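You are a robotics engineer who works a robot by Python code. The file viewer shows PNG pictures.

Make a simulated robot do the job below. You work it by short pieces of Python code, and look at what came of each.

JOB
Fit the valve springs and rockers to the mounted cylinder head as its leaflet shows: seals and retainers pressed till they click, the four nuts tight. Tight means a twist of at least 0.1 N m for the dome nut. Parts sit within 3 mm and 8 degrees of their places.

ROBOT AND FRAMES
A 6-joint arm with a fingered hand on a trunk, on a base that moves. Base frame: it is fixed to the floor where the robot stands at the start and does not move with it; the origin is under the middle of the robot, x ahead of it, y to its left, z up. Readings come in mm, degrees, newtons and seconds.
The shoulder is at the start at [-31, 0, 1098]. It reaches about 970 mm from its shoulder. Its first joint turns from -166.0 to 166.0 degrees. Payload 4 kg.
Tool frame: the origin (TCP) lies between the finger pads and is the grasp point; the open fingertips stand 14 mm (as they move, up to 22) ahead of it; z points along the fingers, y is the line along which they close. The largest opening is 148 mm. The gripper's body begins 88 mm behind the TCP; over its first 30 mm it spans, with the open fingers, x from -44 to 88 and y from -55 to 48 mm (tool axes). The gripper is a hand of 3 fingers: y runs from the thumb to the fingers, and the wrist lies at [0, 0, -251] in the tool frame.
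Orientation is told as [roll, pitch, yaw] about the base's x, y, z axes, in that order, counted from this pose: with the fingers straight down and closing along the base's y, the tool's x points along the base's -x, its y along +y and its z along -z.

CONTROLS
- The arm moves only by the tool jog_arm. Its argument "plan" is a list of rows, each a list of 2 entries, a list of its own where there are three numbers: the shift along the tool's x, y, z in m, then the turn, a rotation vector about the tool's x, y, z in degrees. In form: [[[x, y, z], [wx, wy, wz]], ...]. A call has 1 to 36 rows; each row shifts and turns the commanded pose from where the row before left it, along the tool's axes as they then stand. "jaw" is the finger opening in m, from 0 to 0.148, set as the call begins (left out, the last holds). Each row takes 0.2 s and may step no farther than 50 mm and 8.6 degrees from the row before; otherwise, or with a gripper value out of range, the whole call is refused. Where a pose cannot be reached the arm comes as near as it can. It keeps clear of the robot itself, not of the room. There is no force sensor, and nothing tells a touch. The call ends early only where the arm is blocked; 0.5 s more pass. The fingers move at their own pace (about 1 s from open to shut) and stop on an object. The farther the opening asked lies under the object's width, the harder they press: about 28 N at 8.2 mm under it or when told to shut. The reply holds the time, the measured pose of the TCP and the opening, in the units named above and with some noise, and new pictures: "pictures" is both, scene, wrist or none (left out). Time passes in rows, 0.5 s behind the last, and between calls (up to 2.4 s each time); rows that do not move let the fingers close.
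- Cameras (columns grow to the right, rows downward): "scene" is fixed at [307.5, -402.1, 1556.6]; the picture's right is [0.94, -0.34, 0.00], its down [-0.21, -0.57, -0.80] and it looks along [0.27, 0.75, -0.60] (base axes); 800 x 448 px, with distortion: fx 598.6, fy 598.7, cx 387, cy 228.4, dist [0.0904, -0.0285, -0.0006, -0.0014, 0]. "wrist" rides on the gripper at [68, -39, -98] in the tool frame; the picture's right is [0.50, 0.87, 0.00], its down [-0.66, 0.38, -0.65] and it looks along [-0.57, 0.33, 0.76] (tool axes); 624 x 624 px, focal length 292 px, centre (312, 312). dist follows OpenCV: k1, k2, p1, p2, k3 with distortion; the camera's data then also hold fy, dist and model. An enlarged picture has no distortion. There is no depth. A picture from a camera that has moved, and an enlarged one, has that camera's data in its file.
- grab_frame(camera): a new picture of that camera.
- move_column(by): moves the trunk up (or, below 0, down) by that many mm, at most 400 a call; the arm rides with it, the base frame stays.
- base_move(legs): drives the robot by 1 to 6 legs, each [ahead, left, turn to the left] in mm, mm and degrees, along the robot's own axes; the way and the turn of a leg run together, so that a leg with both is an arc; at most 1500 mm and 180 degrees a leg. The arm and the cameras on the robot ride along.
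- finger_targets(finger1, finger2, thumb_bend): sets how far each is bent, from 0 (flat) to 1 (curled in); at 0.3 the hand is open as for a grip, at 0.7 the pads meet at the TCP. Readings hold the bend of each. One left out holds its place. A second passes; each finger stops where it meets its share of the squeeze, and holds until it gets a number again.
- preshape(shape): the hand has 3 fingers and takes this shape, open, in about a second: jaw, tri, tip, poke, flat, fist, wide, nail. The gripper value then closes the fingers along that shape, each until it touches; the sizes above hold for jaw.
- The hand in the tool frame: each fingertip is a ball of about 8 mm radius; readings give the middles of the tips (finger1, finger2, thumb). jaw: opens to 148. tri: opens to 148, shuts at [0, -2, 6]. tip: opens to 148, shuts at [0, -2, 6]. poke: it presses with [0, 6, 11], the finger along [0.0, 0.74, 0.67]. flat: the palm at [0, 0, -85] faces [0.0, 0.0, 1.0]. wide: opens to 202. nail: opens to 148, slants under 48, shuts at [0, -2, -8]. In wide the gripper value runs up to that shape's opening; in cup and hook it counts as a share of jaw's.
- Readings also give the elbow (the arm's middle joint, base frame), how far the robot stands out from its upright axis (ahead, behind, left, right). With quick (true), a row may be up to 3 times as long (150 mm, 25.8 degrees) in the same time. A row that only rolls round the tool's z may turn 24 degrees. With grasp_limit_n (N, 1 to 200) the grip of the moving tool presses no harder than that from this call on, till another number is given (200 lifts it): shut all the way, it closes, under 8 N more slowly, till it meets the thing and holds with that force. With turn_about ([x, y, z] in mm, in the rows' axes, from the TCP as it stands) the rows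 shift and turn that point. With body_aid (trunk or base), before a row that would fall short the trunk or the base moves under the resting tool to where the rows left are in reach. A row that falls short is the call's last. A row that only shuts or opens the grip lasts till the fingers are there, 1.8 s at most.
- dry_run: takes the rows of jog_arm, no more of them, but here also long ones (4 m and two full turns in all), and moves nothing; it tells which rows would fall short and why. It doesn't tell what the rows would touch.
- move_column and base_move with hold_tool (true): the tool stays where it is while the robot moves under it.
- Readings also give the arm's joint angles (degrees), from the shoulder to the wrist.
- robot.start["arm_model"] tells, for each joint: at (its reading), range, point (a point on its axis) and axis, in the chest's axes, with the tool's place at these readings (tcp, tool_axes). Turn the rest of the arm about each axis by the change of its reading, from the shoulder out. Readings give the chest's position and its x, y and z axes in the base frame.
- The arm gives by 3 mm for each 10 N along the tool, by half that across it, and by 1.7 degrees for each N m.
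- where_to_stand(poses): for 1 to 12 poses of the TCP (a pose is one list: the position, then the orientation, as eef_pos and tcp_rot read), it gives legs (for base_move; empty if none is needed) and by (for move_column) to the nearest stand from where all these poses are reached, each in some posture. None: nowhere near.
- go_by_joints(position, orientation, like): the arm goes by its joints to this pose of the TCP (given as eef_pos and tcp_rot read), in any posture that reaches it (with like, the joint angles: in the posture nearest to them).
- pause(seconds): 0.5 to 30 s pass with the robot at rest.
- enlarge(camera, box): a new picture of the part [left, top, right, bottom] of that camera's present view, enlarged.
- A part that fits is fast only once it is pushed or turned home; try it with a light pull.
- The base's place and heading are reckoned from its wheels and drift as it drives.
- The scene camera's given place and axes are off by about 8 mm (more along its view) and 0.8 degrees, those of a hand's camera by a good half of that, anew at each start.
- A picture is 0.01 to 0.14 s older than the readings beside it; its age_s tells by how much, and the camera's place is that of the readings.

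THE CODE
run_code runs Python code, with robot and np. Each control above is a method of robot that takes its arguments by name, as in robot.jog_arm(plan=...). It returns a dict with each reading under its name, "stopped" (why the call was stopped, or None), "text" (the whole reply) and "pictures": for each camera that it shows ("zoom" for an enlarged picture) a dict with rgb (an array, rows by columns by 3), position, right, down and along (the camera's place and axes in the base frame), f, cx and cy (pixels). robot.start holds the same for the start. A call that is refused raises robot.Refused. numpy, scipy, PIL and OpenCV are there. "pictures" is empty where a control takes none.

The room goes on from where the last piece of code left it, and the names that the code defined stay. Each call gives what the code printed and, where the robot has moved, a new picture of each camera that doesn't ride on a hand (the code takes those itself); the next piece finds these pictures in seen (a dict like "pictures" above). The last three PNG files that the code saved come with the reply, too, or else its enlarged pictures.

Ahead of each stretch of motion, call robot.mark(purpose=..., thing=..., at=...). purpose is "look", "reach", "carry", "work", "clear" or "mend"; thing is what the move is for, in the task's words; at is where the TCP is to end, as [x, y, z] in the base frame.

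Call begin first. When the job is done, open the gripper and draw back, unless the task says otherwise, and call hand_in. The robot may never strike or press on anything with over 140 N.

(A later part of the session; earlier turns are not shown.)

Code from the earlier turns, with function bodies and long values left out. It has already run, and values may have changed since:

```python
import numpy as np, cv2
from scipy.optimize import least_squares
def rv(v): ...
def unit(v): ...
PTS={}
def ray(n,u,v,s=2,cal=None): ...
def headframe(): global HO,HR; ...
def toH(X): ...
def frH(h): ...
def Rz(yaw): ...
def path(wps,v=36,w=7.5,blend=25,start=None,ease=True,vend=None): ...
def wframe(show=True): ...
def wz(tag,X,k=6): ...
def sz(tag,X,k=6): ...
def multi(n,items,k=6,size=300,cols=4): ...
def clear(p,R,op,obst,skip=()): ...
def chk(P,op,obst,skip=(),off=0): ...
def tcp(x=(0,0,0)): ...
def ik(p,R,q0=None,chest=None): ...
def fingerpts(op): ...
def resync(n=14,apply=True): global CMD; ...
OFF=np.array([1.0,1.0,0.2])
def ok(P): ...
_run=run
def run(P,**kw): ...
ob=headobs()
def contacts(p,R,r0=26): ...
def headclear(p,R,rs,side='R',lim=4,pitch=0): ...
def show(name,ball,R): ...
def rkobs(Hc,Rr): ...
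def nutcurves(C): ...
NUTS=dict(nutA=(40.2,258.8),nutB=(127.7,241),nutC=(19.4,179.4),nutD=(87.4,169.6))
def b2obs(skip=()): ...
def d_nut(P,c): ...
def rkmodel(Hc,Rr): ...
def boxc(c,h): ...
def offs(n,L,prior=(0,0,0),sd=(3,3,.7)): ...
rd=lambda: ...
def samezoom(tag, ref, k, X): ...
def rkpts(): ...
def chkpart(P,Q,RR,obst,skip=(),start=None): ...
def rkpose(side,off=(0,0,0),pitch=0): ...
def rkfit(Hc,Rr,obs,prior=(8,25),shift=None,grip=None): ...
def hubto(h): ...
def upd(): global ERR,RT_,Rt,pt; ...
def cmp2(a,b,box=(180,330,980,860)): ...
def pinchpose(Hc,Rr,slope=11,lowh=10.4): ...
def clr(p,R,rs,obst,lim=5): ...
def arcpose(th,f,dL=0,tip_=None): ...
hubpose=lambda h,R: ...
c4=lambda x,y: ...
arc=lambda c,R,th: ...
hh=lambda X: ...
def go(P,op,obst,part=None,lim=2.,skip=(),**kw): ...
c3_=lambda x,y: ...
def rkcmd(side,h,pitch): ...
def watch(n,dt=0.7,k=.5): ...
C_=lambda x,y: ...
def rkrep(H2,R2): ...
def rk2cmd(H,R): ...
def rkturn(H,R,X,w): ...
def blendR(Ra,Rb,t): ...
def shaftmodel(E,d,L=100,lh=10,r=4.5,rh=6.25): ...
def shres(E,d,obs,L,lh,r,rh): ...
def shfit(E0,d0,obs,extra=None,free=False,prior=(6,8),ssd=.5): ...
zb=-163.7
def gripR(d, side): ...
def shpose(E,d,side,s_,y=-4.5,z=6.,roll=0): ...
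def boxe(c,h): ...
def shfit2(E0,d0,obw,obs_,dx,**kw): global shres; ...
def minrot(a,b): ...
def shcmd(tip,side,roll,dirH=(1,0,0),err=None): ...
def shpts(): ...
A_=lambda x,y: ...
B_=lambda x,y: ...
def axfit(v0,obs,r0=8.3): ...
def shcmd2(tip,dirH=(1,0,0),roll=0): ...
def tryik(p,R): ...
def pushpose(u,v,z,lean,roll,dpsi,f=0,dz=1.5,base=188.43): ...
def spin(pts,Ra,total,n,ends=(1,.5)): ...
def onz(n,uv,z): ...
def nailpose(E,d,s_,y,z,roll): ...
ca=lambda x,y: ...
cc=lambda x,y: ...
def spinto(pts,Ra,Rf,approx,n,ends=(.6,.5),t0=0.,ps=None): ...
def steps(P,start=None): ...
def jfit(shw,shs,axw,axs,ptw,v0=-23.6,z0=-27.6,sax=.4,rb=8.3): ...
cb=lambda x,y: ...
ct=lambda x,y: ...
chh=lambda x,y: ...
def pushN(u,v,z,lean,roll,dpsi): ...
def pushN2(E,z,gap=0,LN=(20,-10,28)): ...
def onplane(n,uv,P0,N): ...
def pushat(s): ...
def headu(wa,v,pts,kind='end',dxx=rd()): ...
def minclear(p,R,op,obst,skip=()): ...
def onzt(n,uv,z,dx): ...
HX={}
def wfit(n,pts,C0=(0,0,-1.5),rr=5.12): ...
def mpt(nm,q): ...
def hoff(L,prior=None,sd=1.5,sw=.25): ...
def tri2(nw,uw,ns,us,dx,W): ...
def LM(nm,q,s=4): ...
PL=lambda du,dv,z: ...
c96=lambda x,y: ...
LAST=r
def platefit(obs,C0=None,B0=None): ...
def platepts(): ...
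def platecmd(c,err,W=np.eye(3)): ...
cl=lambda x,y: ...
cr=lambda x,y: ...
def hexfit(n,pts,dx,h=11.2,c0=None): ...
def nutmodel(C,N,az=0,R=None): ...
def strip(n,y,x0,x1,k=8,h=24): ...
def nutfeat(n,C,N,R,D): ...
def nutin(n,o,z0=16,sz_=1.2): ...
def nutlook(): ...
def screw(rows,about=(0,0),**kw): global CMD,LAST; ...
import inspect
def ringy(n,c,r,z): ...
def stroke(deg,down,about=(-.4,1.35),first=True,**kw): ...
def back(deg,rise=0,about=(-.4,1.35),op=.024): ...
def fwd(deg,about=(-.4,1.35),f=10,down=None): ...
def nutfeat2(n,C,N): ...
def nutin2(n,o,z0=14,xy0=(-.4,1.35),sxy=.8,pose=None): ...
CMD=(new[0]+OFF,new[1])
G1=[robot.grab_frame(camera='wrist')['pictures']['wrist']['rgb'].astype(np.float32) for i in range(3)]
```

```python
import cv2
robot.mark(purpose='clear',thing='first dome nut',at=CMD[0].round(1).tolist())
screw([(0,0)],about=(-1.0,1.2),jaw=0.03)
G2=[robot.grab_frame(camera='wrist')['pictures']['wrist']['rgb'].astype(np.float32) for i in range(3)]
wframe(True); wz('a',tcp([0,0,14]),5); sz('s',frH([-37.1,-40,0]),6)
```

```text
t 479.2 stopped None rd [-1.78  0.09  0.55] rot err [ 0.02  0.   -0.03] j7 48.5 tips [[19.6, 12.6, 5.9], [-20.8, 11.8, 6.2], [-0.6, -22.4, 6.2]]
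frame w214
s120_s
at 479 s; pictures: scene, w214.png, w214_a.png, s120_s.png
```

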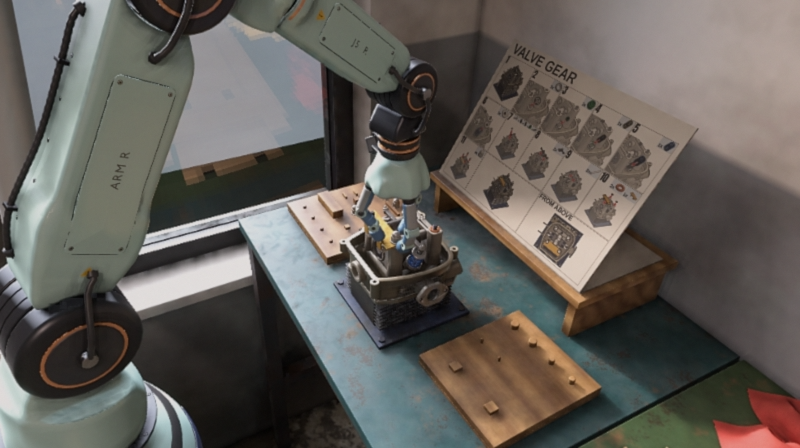

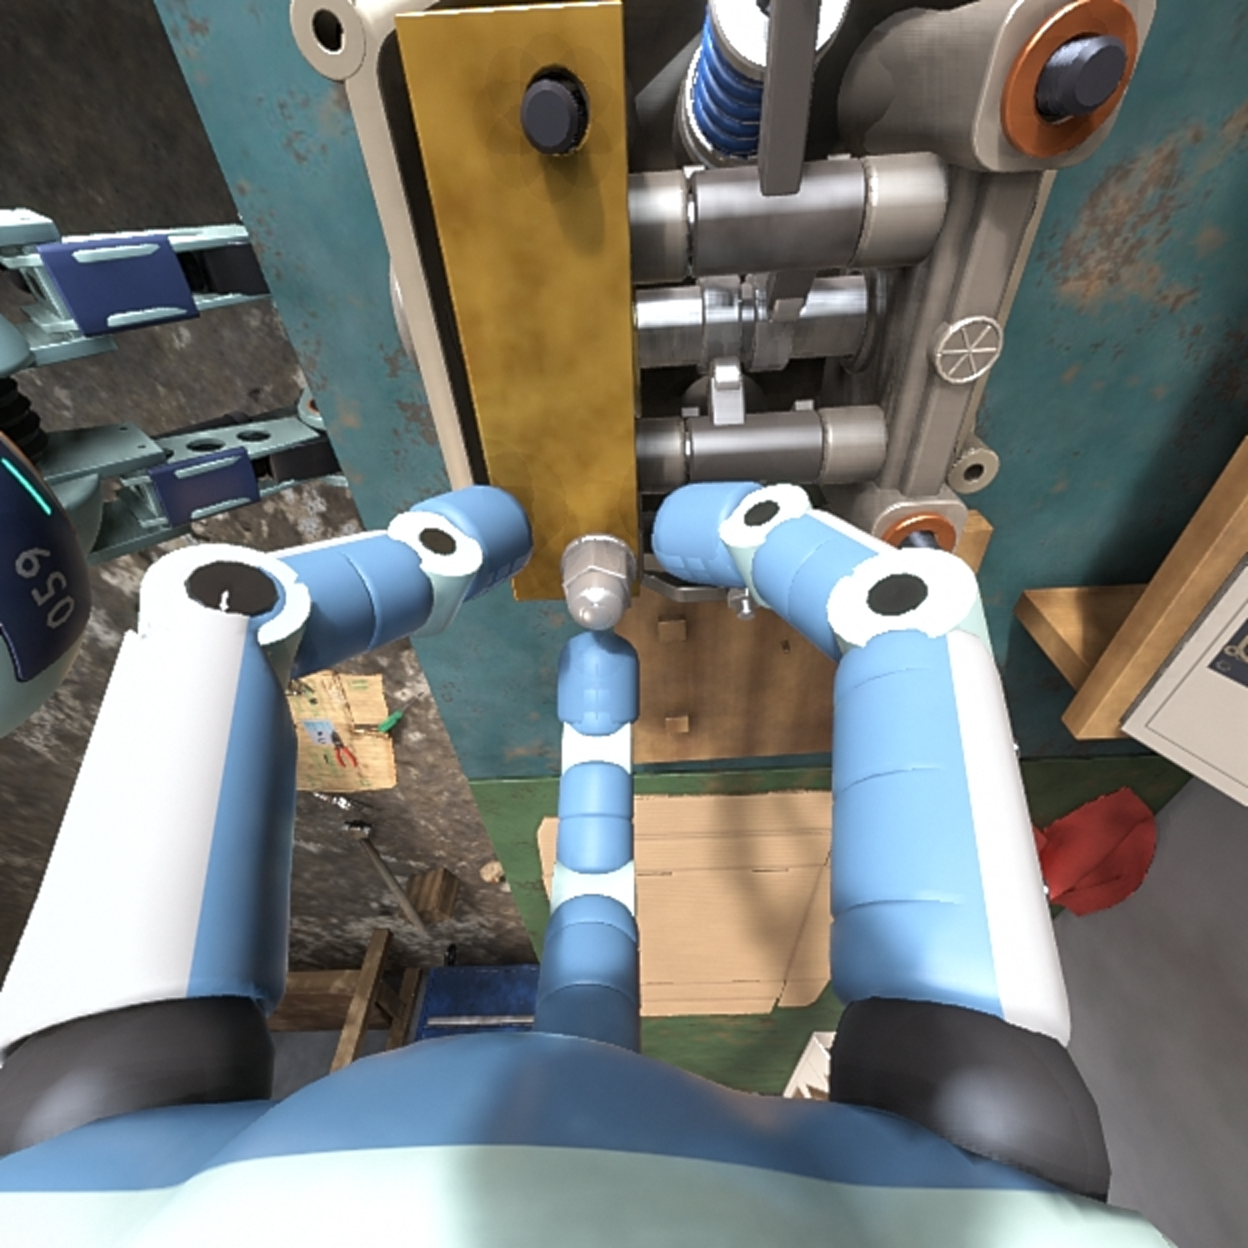

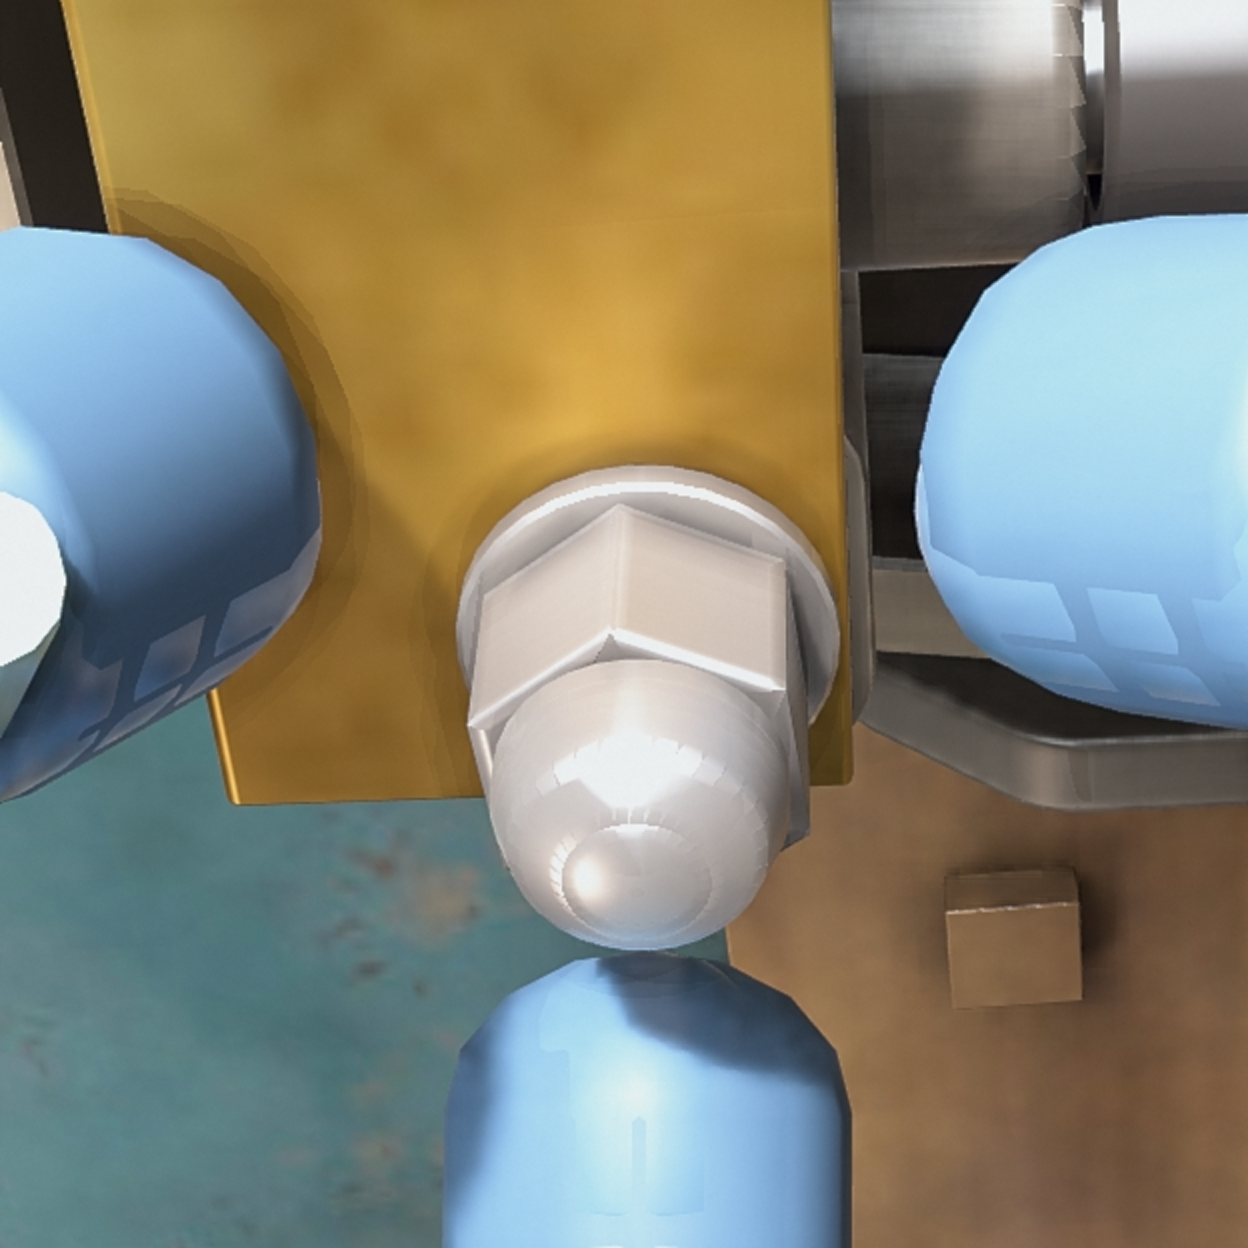

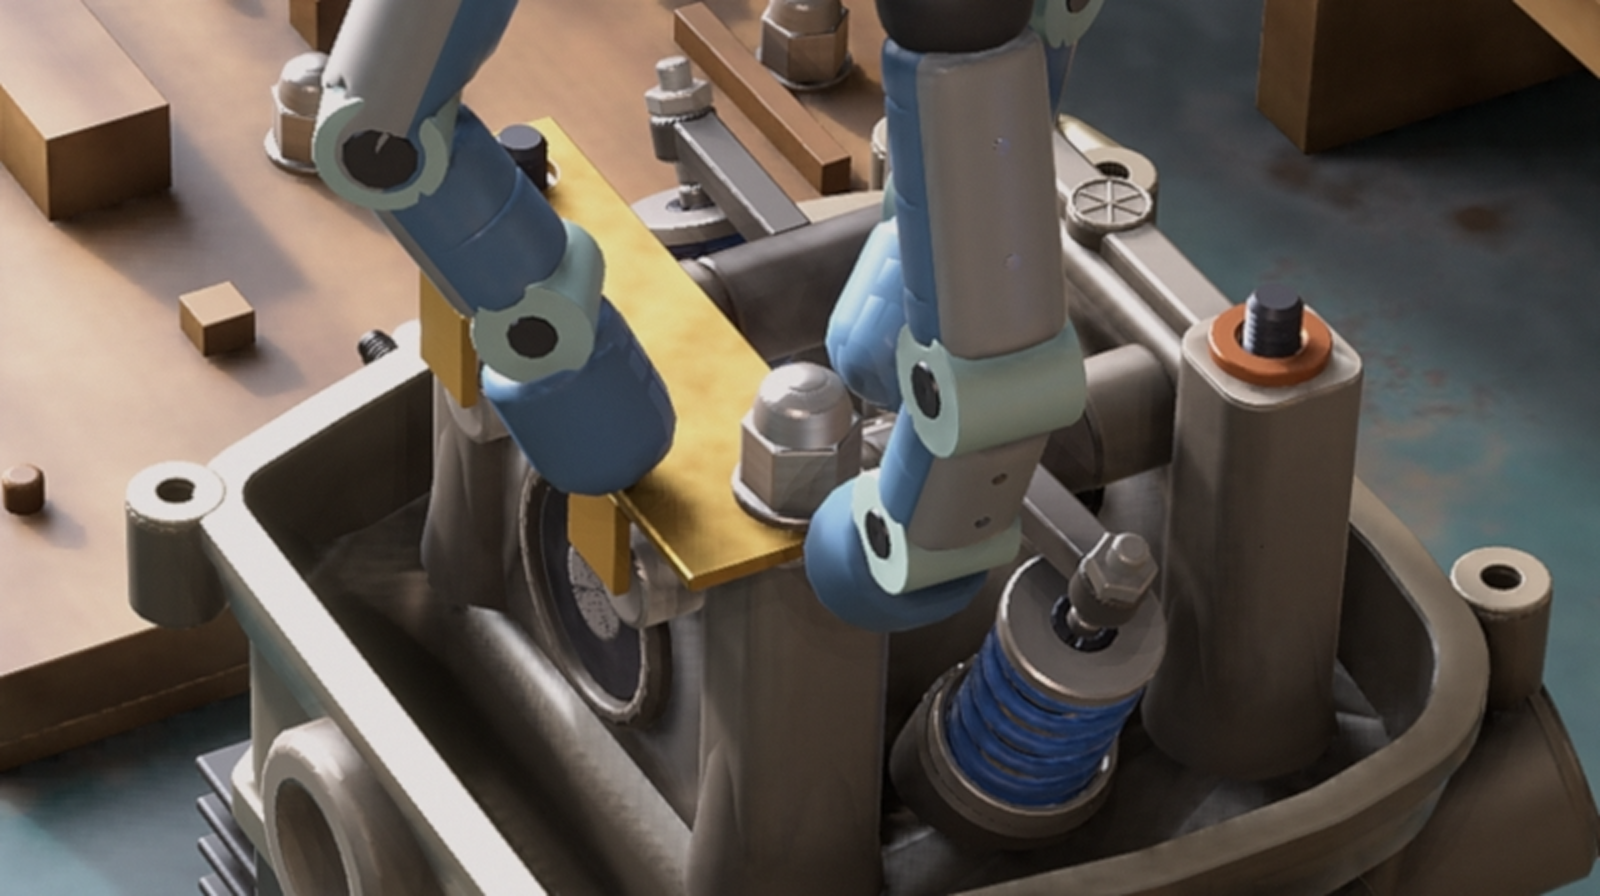

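```python
def springback(Ga,Gb,show=False):
    a=cv2.cvtColor(np.mean(Ga,0).astype(np.uint8),cv2.COLOR_RGB2GRAY); b=cv2.cvtColor(np.mean(Gb,0).astype(np.uint8),cv2.COLOR_RGB2GRAY)
    m=np.full(a.shape,255,np.uint8)
    for poly in ([(0,480),(60,280),(230,235),(400,235),(500,270),(545,624),(0,624)],): cv2.fillPoly(m,[np.array(poly,np.int32)],0)
    cv2.fillPoly(m,[np.array([(180,345),(265,320),(265,505),(155,505)],np.int32)],255); cv2.fillPoly(m,[np.array([(330,325),(385,340),(385,500),(330,500)],np.int32)],255)
    p=cv2.goodFeaturesToTrack(a,600,.01,5,mask=m); q,st,e=cv2.calcOpticalFlowPyrLK(a,b,p,None,winSize=(15,15),maxLevel=3)
    pb,st2,_=cv2.calcOpticalFlowPyrLK(b,a,q,None,winSize=(15,15),maxLevel=3); ok=(st[:,0]>0)&(st2[:,0]>0)&(np.linalg.norm(pb-p,axis=2)[:,0]<.15)
    p=p[ok,0]; q=q[ok,0]
    Rc=np.array([unit(np.array([.5,.87,0])),unit(np.array([-.66,.38,-.65])),unit(np.array([-.57,.33,.76]))]).T
    ray=lambda u:(lambda v:v/np.linalg.norm(v,axis=1)[:,None])(np.c_[(u-312)/292,np.ones(len(u))]@Rc.T)
    A_,B_=ray(p),ray(q)
    def f(x):
        t=unit(np.array([np.cos(x[3])*np.cos(x[4]),np.sin(x[3])*np.cos(x[4]),np.sin(x[4])])); Bq=B_@rv(x[:3]).T; n=np.cross(t,A_); n/=np.linalg.norm(n,axis=1)[:,None]+.05
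        return (Bq*n).sum(1)*292
    best=min((least_squares(f,[0,0,0,az,el],loss='soft_l1',f_scale=.1) for az in (0,1,2) for el in (-.6,0,.6)),key=lambda s:s.cost)
    sd=np.sqrt(np.diag(np.linalg.pinv(best.jac.T@best.jac)))*1.48*np.median(abs(best.fun))
    print(len(p),'points; turn of the hand on release (tool axes, deg)',best.x[:3].round(3),'sd',sd[:3].round(3),'median res',np.median(abs(best.fun)).round(3))
    return best.x[:3]
np.set_printoptions(precision=3); springback(G1,G2); np.set_printoptions(precision=2)
```

```text
392 points; turn of the hand on release (tool axes, deg) [ 0.072 -0.156 -0.018] sd [0.007 0.007 0.009] median res 0.077
at 479 s; pictures: none, as the robot has not moved
```

```python
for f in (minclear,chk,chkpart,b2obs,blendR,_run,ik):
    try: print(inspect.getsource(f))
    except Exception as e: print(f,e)
print(HX); print(NUTS); print(list(ob.keys()))
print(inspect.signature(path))
new=resync(apply=False); print(toH(new[0]+OFF),toH(CMD[0]))
```

```text
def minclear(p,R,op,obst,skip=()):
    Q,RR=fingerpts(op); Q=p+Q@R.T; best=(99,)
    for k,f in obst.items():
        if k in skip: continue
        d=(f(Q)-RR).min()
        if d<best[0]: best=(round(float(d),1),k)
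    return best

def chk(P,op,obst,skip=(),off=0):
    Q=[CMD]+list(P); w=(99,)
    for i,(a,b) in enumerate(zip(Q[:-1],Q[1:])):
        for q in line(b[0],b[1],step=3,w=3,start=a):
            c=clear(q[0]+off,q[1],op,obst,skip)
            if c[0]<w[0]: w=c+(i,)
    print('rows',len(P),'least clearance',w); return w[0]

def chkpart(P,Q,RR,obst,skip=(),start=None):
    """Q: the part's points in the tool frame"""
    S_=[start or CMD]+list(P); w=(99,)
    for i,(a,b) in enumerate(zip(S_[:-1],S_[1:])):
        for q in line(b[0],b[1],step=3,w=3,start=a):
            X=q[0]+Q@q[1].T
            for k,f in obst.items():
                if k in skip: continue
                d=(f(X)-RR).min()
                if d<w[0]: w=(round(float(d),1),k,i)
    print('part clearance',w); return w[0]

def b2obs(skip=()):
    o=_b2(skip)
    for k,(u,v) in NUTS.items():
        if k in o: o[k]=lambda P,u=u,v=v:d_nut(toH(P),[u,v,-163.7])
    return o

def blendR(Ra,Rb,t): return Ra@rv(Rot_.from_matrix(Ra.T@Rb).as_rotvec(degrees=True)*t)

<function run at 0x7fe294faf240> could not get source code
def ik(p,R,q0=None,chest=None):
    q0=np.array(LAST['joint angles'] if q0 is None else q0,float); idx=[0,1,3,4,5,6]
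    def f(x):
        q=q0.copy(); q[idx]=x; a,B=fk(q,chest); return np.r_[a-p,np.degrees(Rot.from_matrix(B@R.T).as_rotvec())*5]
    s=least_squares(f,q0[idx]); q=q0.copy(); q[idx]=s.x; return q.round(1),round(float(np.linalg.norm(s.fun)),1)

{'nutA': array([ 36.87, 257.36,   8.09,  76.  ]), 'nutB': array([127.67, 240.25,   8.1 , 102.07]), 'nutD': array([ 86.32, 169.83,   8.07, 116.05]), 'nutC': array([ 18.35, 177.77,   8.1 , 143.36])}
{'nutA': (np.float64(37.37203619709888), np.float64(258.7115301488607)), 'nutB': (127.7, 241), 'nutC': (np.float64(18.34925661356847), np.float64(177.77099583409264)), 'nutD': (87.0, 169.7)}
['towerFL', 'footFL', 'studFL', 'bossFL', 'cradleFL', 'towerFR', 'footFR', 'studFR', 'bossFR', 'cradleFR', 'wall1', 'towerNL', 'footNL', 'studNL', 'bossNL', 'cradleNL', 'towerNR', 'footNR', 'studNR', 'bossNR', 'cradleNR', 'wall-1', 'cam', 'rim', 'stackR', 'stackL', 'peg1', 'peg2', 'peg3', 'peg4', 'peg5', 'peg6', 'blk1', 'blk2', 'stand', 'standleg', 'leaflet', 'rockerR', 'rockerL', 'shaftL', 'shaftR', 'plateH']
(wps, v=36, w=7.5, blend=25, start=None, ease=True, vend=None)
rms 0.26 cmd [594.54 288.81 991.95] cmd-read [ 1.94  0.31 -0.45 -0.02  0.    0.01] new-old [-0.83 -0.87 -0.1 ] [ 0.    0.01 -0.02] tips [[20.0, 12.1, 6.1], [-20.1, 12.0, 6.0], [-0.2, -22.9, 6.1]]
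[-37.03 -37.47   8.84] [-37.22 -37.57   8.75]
at 479 s; pictures: scene
```

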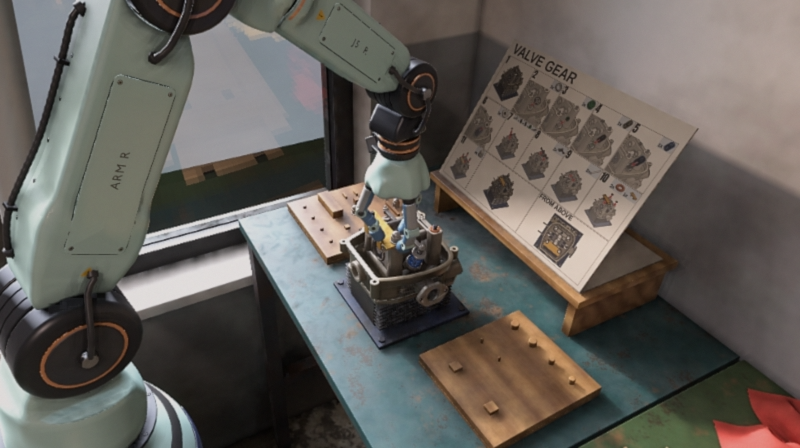

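```python
ob['fitNR']=lambda P:d_nut(toH(P),[-37.03,-40.03,-7.1])
GONE2=['shaft1','shaft2','wash1','wash2','plate','nutD']
B2={**ob,**b2obs(tuple(GONE2))}
print(list(b2obs(tuple(GONE2)).keys()))
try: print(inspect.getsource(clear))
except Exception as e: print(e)
for nm in ('nutC','nutA'):
    u,v=HX[nm][:2]
    for ps in range(205,400,10):
        p=frH([u,v,zb+15.3]); R=Rz(ps)
        print(nm,ps,minclear(p,R,24,B2,skip=(nm,'board','board2')),clear(p,R,24,{k:B2[k] for k in ob},()),ik(p,R,q0=[10,30,0,90,0,55,38-ps+270])[0][6])
sz('b',frH([60,215,zb+10]),5)
```

```text
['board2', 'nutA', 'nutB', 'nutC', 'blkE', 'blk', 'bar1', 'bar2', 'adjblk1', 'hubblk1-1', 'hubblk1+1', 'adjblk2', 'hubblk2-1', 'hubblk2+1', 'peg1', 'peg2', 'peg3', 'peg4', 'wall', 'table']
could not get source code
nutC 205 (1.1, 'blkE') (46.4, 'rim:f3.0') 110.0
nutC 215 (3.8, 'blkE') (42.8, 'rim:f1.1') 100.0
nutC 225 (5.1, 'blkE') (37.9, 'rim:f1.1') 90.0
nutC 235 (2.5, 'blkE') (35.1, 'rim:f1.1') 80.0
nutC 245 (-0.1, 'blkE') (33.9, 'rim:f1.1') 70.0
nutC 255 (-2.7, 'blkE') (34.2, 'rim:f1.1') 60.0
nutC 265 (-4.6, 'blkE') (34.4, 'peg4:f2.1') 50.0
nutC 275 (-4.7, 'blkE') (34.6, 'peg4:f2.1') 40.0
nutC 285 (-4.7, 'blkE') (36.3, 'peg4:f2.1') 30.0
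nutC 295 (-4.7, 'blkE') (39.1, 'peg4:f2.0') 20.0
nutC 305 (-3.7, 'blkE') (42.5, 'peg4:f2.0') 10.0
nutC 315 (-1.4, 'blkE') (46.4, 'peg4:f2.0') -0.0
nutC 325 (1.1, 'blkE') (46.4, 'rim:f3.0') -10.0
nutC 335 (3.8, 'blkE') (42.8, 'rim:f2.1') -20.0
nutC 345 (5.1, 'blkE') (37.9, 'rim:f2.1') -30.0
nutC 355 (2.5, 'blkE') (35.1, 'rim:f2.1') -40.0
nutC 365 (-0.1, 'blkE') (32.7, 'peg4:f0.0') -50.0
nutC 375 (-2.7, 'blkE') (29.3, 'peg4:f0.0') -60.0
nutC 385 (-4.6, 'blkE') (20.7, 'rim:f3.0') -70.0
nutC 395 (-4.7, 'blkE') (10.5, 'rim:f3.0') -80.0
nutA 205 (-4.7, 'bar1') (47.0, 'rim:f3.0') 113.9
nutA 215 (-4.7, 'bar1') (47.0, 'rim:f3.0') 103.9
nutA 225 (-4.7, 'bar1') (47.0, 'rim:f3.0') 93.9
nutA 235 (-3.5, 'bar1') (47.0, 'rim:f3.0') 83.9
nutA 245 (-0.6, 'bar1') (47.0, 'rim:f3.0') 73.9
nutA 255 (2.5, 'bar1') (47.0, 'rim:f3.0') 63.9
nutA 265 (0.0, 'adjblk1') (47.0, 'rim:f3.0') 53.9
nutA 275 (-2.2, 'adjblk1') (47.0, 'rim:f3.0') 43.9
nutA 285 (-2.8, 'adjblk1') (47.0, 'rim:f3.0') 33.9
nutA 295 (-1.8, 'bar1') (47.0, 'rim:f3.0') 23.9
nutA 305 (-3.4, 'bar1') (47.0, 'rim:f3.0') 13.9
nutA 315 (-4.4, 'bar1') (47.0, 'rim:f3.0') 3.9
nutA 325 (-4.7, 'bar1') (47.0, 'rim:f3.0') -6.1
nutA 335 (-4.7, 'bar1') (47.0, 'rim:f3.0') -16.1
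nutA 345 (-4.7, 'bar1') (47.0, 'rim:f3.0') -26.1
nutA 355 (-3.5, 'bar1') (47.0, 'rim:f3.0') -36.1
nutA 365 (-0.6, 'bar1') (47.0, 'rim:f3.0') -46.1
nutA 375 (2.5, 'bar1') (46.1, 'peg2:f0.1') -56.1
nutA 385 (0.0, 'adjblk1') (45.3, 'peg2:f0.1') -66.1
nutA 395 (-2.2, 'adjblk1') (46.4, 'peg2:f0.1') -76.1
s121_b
at 479 s; pictures: s121_b.png
```

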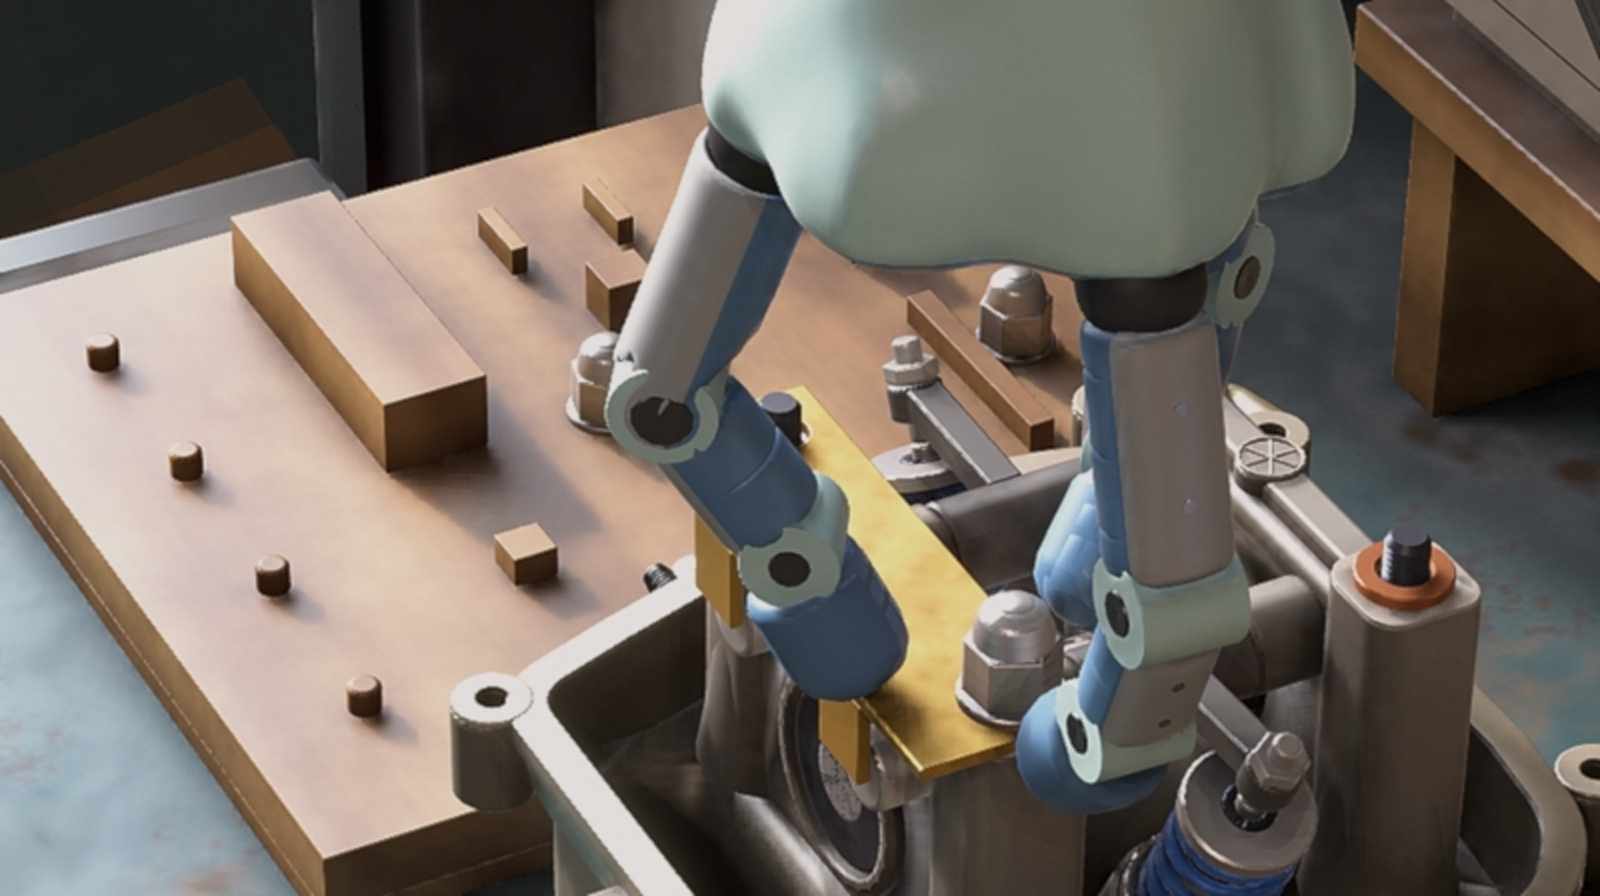

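```python
try:
    X=tri2([('w200',(1038,447)),('s120_s',(370,340))]); print(toH(X))
except Exception as e: print(e)
Q,RR=fingerpts(27); r_=np.hypot(Q[:,0],Q[:,1])+RR
for z0,z1 in ((15,-10),(-10,-30),(-30,-50),(-50,-70),(-70,-90)): 
    m=(Q[:,2]<=z0)&(Q[:,2]>z1); print(z0,z1,r_[m].max().round(1) if m.any() else None)
```

```text
(nw, uw, ns, us, dx, W)
tri2() missing 5 required positional arguments: 'uw', 'ns', 'us', 'dx', and 'W'
15 -10 47.0
-10 -30 56.9
-30 -50 62.5
-50 -70 58.3
-70 -90 52.6
at 479 s; pictures: none, as the robot has not moved
```

```python
def tri_(L):
    A_=np.zeros((3,3)); b_=np.zeros(3); rs=[]
    for n,uv,off in L:
        c,d=ray(n,*uv); c=c+off; d=unit(d); M=np.eye(3)-np.outer(d,d); A_+=M; b_+=M@c; rs.append((c,M))
    X=np.linalg.solve(A_,b_); print(toH(X).round(1),[round(float(np.linalg.norm(M@(X-c))),1) for c,M in rs]); return X
o9=HR@np.array([1.6,-11.6,-1.9])
tri_([('w200',(1038,447),0),('s120_s',(370,340),0)])
tri_([('w209',(1103,0),o9),('s120_s',(370,340),0)])
tri_([('w209',(1215,122),o9),('w200',(988,554),0)])
tri_([('w209',(1215,122),o9),('w200',(1038,447),0)])
```

```text
[-22.2 118.5 -93.7] [0.2, 0.2]
[-26.7  99.8 -78.4] [4.2, 4.2]
[ 29.  121.5 -98.8] [1.3, 1.3]
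[-63.8  37.8  34.8] [17.8, 17.8]
at 479 s; pictures: none, as the robot has not moved
```

```python
def capsule(a,b,r):
    a=np.array(a,float); b=np.array(b,float)
    def f(P):
        P=toH(P); t=np.clip((P-a)@(b-a)/((b-a)@(b-a)),0,1); return np.linalg.norm(P-a-t[...,None]*(b-a),axis=-1)-r
    return f
ob['rod1']=capsule([-22.2,117,-93.7],[-22.2,60,-85],3.5); ob['rod2']=capsule([28,119,-97],[28,60,-85],3.5)
B2={**ob,**b2obs(tuple(GONE2))}
CMD=(new[0]+OFF,new[1])
Rf=Rz(343); uv=HX['nutC'][:2]
hov=frH([uv[0],uv[1],zb+43])-Rf@np.array([-.4,1.3,0])
pts=[CMD[0],frH([-36,-33,36]),frH([-15,45,52]),frH([12,150,20]),frH([19,180,-55]),hov]
P=spinto(pts,CMD[1],Rf,-98,16,ends=(.7,.5),ps=[0,.13,.36,.62,.83,1])
steps(P); print(np.array([toH(p) for p,R in P]).round(0).tolist())
chk(P,26,B2); print(minclear(frH([uv[0],uv[1],zb+15.3]),Rf,25,B2,skip=('nutC','board2')), minclear(frH([uv[0],uv[1],zb+25]),Rf,25,{k:ob[k] for k in('rod1','rod2')}))
```

```text
[[-38.0, -40.0, 20.0], [-37.0, -36.0, 33.0], [-33.0, -23.0, 43.0], [-28.0, -2.0, 49.0], [-21.0, 24.0, 52.0], [-13.0, 51.0, 52.0], [-6.0, 80.0, 48.0], [2.0, 110.0, 42.0], [8.0, 135.0, 31.0], [13.0, 155.0, 15.0], [16.0, 168.0, -6.0], [18.0, 176.0, -32.0], [19.0, 180.0, -57.0], [19.0, 181.0, -83.0], [18.0, 179.0, -108.0], [17.0, 177.0, -121.0]]
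rows 16 least clearance (3.4, 'fitNR:f1.0', 0)
(5.8, 'blk') (9.8, 'rod1')
at 479 s; pictures: none, as the robot has not moved
```

```python
robot.mark(purpose='reach',thing='second dome nut',at=hov.round(1).tolist())
go(P,26,B2,jaw=0.025)
print((rd()@HR).round(2),LAST['joint angles'])
wframe(True); wz('a',frH([uv[0],uv[1],zb+10]),5)
```

```text
rows 16 least clearance (3.4, 'fitNR:f1.0', 0)
t 482.9 pos [617.2 508.6 862. ] rot [-0.3, 0.2, -17.1] grip 25.7 | meas-cmd (tool) [ 0.45 -1.3   0.61] [0.3 0.2 0.1] stopped None
[ 0.17 -0.14 -0.41] [-39.7, 42.2, 0.0, 82.4, -7.5, 49.1, -28.3]
frame w215
at 483 s; pictures: scene, w215.png, w215_a.png
```

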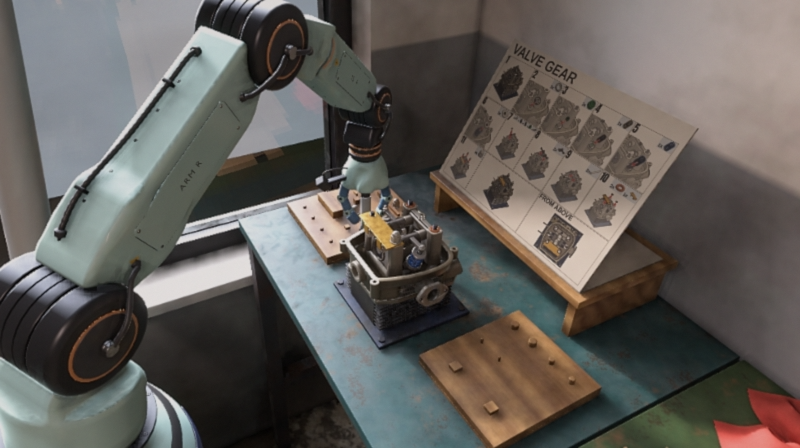

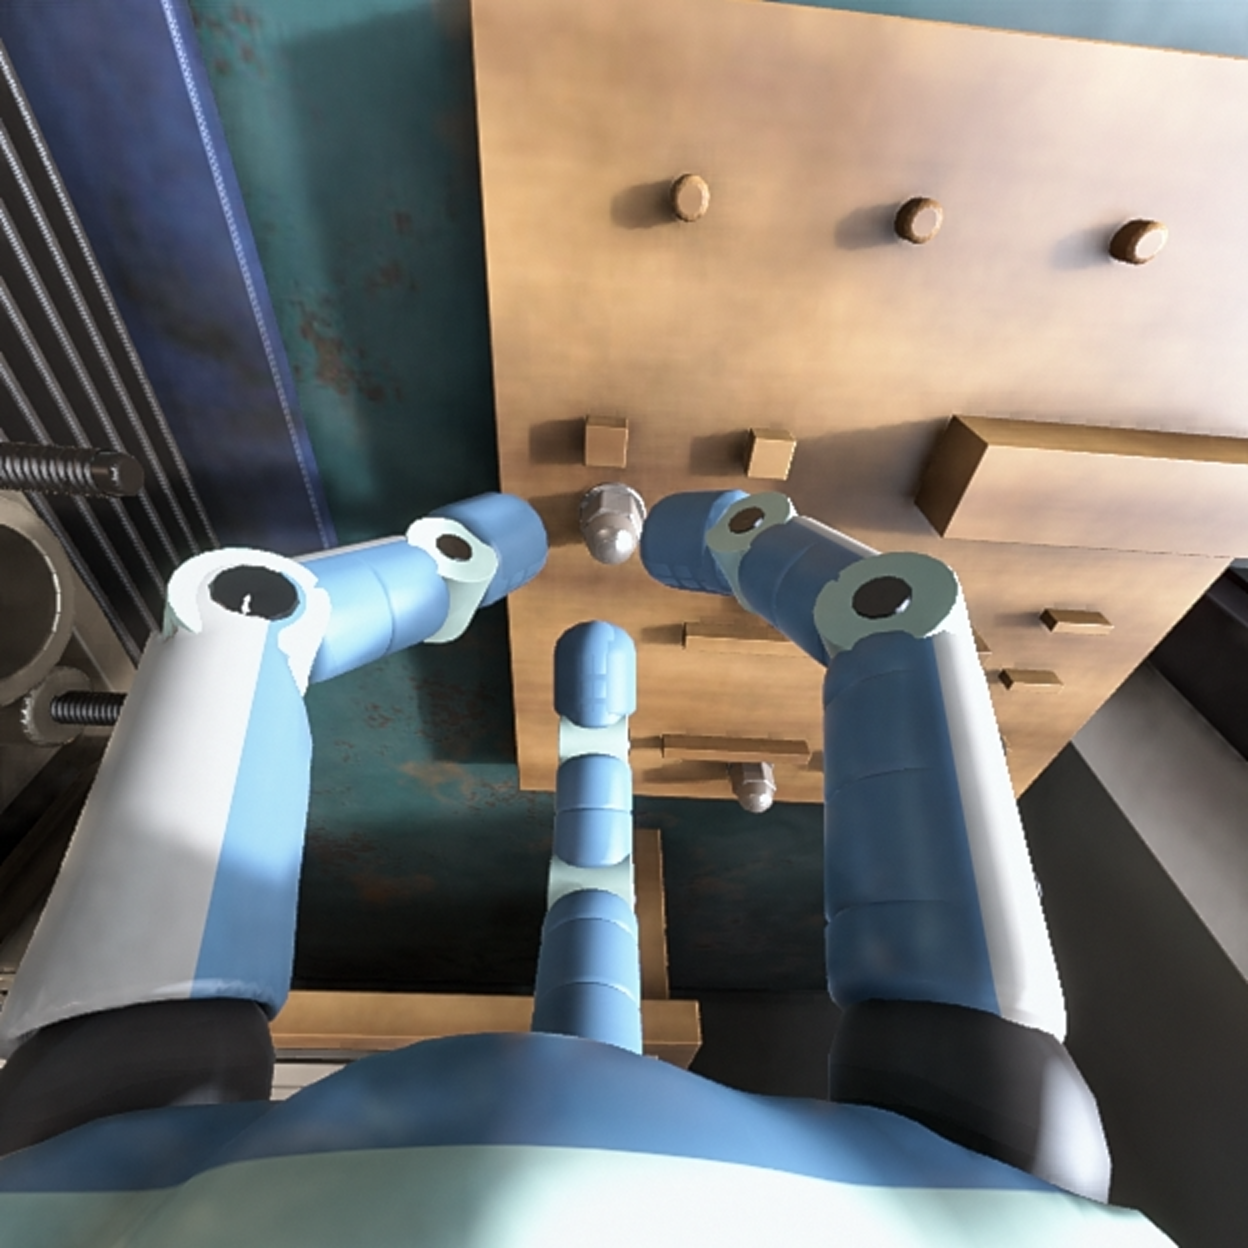

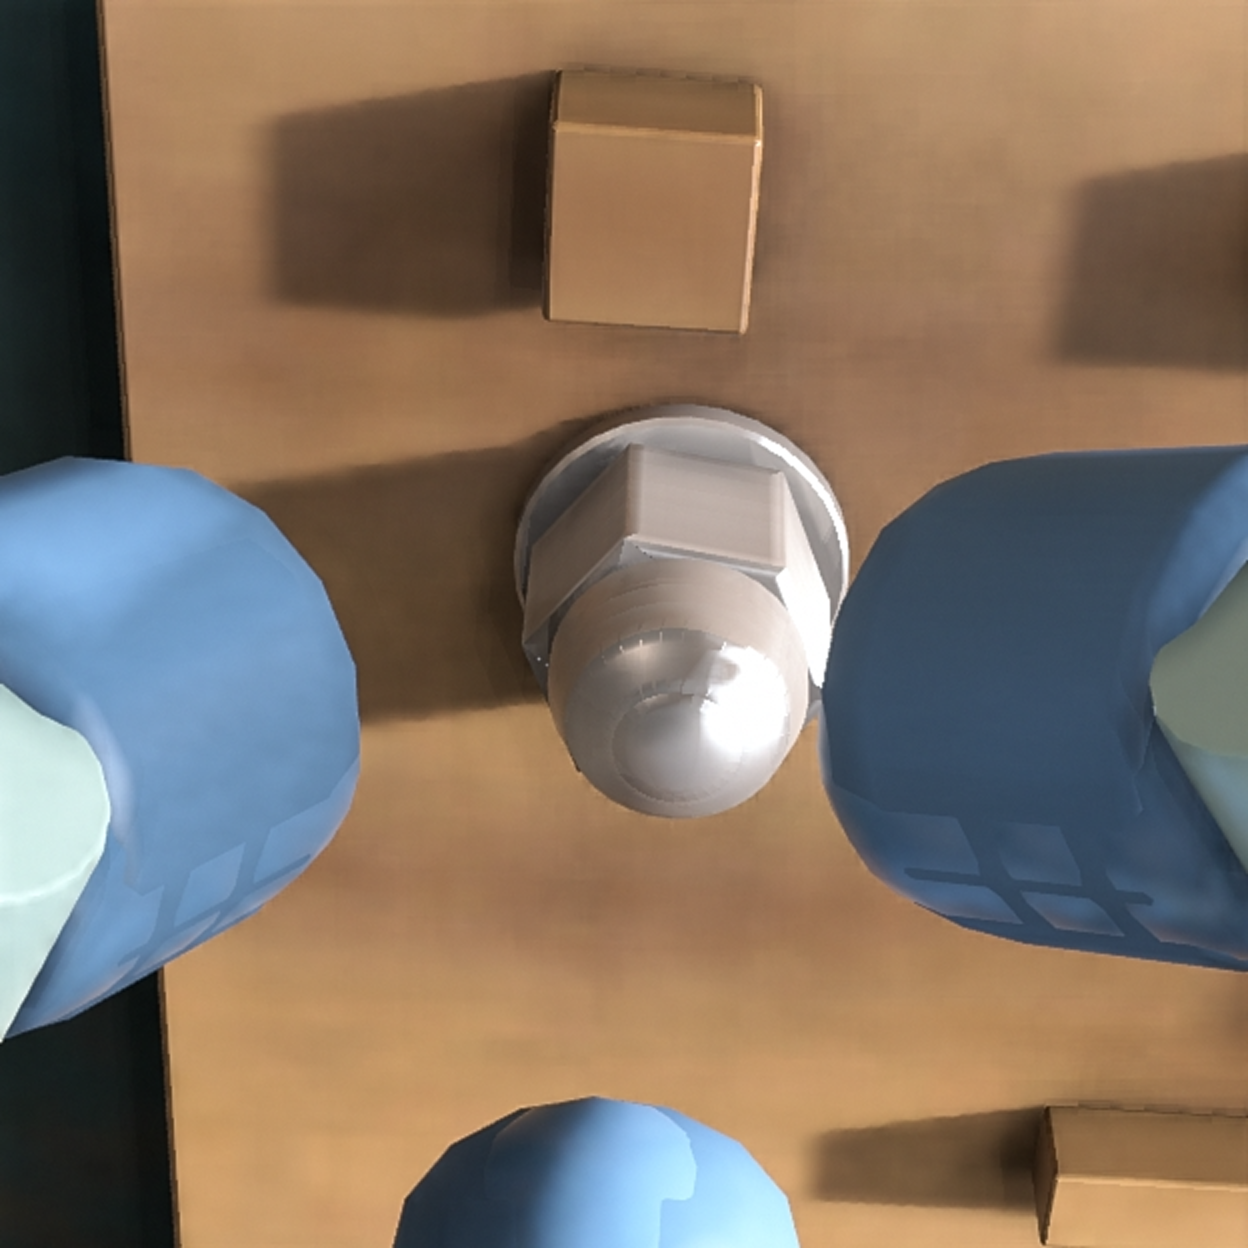

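```python
h=hexfit('w215_a',[(628,541),(780,573),(524,643)],rd(),c0=uv)
N2=nutin2('w215_a',[549,808,817,514,849,404],z0=43,xy0=(0,3),sxy=4)
print(toH(CMD[0]+CMD[1]@N2), toH(CMD[0]+rd()+CMD[1]@N2))
sz('s',frH([uv[0],uv[1],zb+25]),6)
```

```text
hex centre [ 17.28 178.37] R 6.06 corner az 56.4 rms 1.11
nut base in tool [-0.16  4.49 42.06] sd [0.2  0.11 0.37] res [ 0.4  0.1 -0.8 -1.2  0.7  0.8]
[  19.5   180.76 -162.76] [  19.67  180.62 -163.17]
s122_s
at 483 s; pictures: s122_s.png
```

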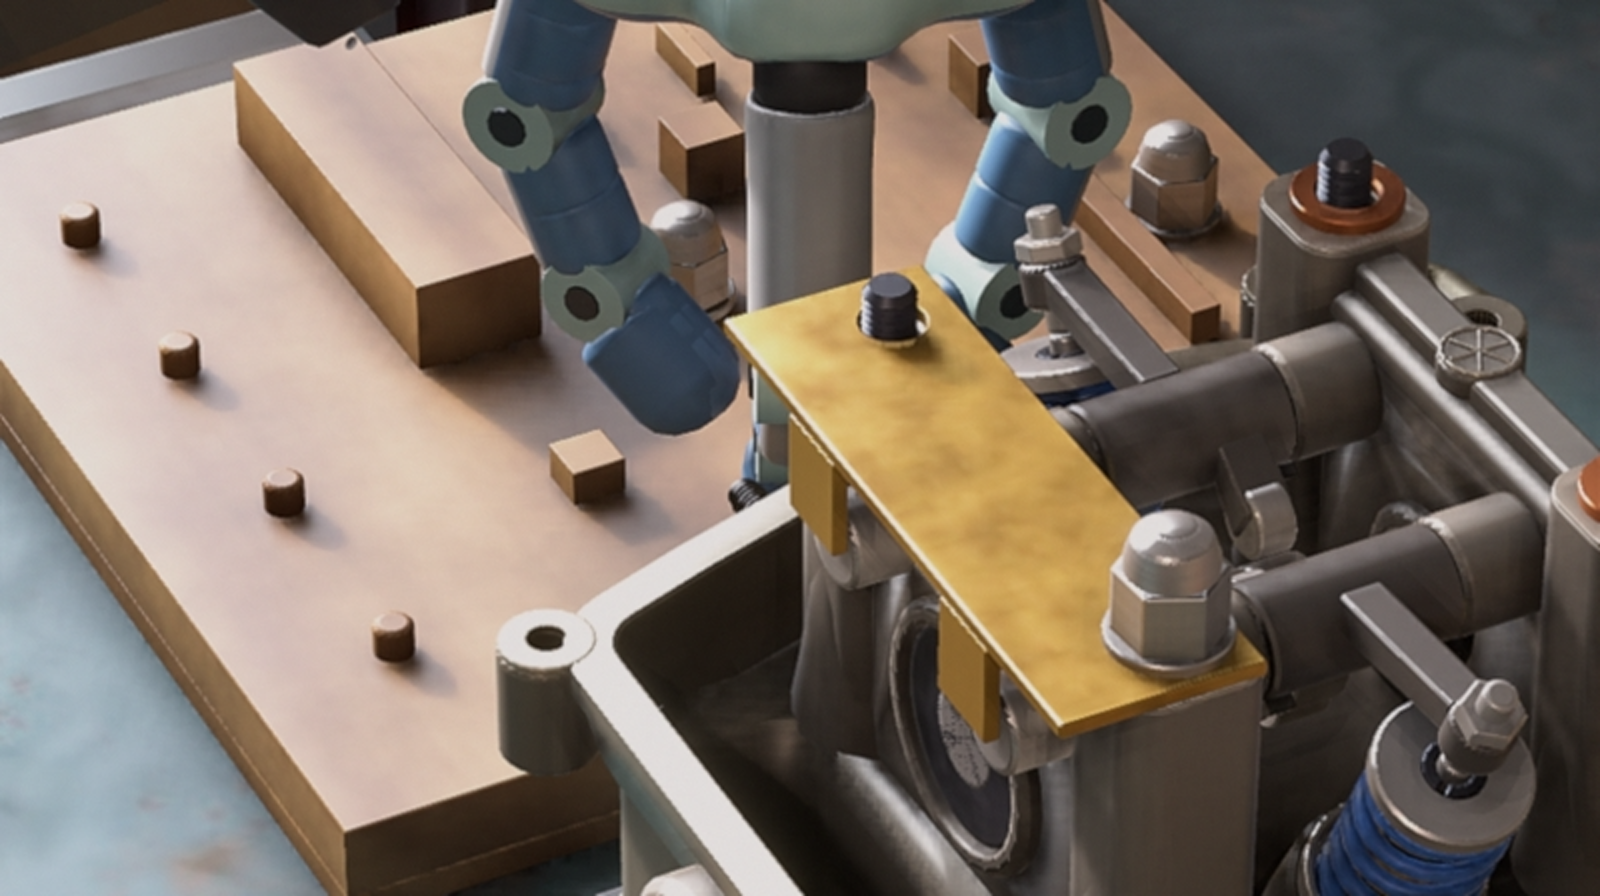

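```python
h=hexfit('w215_a',[(628,541),(780,573),(524,643)],rd(),c0=(19.7,180.6))
Xn=CMD[0]+CMD[1]@np.array([N2[0],N2[1],42.4])
Rf=Rz(337); tgt=Xn-Rf@np.array([-.4,1.3,15.0]); print(toH(tgt),toH(tgt)[2]-zb)
P=[(tgt+[0,0,17],blendR(CMD[1],Rf,.6)),(tgt+[0,0,6],Rf),(tgt,Rf)]
robot.mark(purpose='reach',thing='second dome nut',at=tgt.round(1).tolist())
run(P); print((rd()@HR).round(2))
wframe(False); wz('a',tcp([0,0,14]),5)
```

```text
hex centre [ 20.18 180.46] R 7.94 corner az 21.7 rms 0.04
[  18.48  179.86 -148.1 ] 15.599999999999966
t 484.0 pos [619.  510.6 835.3] rot [0.0, -0.1, -22.9] grip 25.8 | meas-cmd (tool) [-1.27 -1.98 -0.09] [-0.  -0.1 -0.1] stopped None
[ 1.19 -1.51  0.29]
frame w216
at 484 s; pictures: scene, w216_a.png
```

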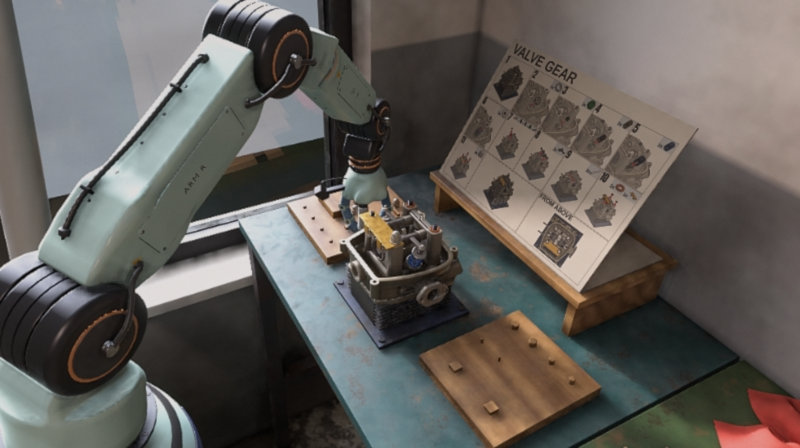

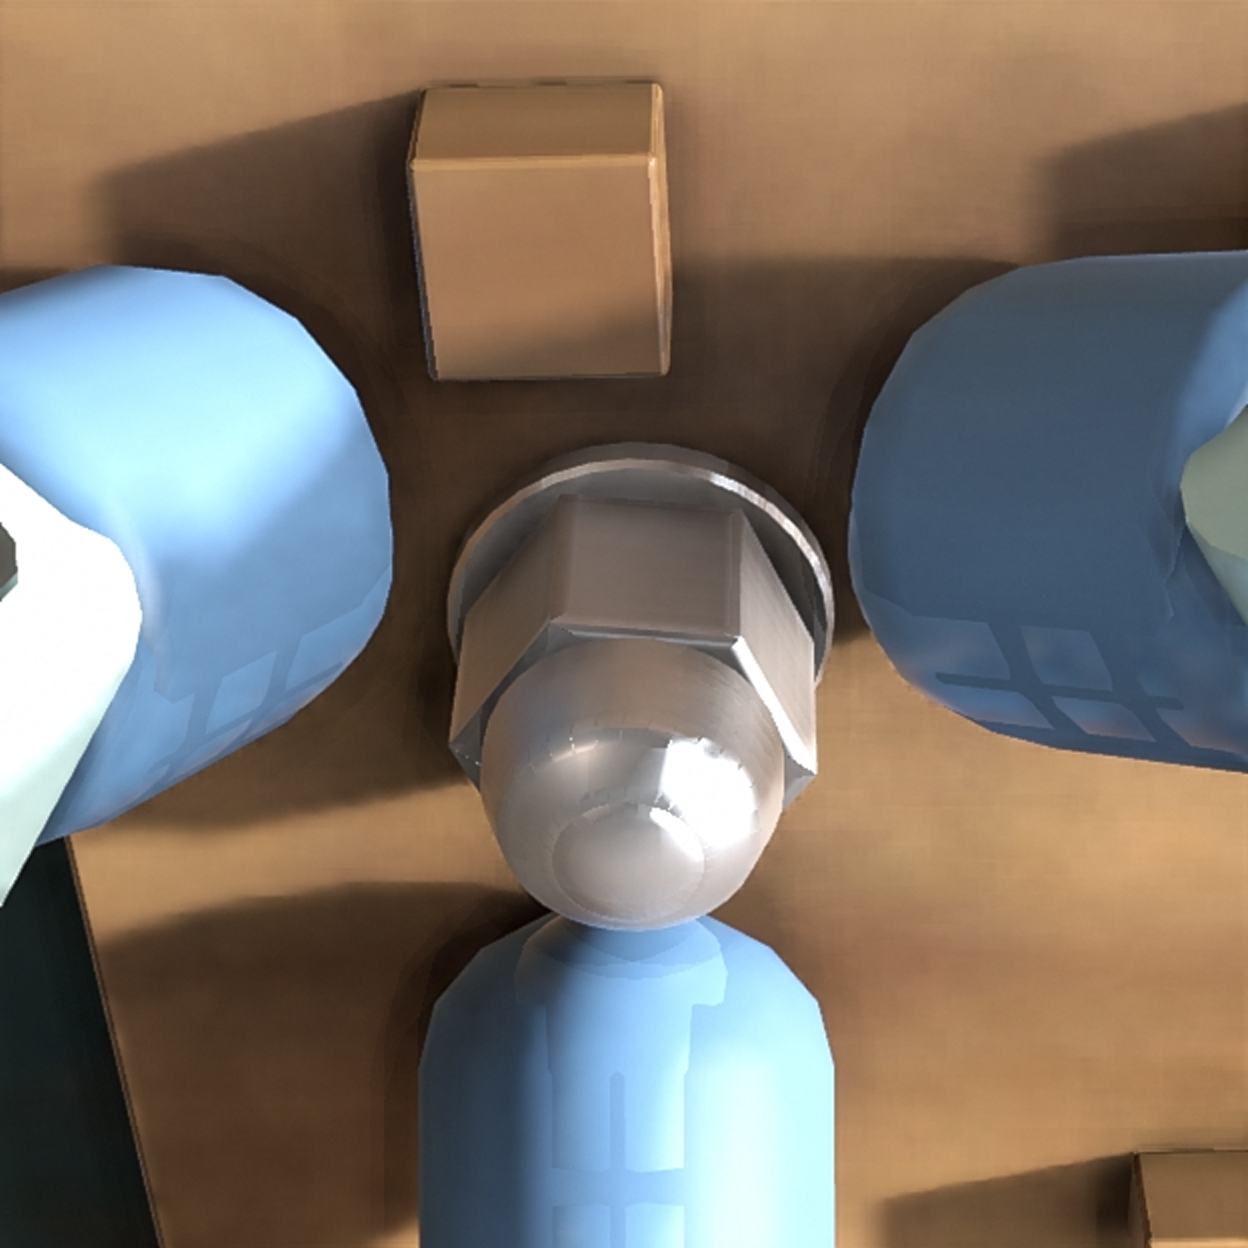

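```python
N1=nutin('w216_a',[481,783,930,632,505,443],z0=15); N2=nutin2('w216_a',[481,783,930,446,834,443],z0=15)
```

```text
nut base in tool [ 0.2   0.65 15.28] tilt [-0.5  0.7] sd [0.24 0.27 0.3  0.8  1.26] res [-0.3  0.2  0.1 -0.1 -1.1  1.2]
nut base in tool [ 0.12  0.79 15.37] sd [0.17 0.09 0.25] res [ 0.   0.4 -1.2 -1.4  1.   1.2]
at 484 s; pictures: none, as the robot has not moved
```

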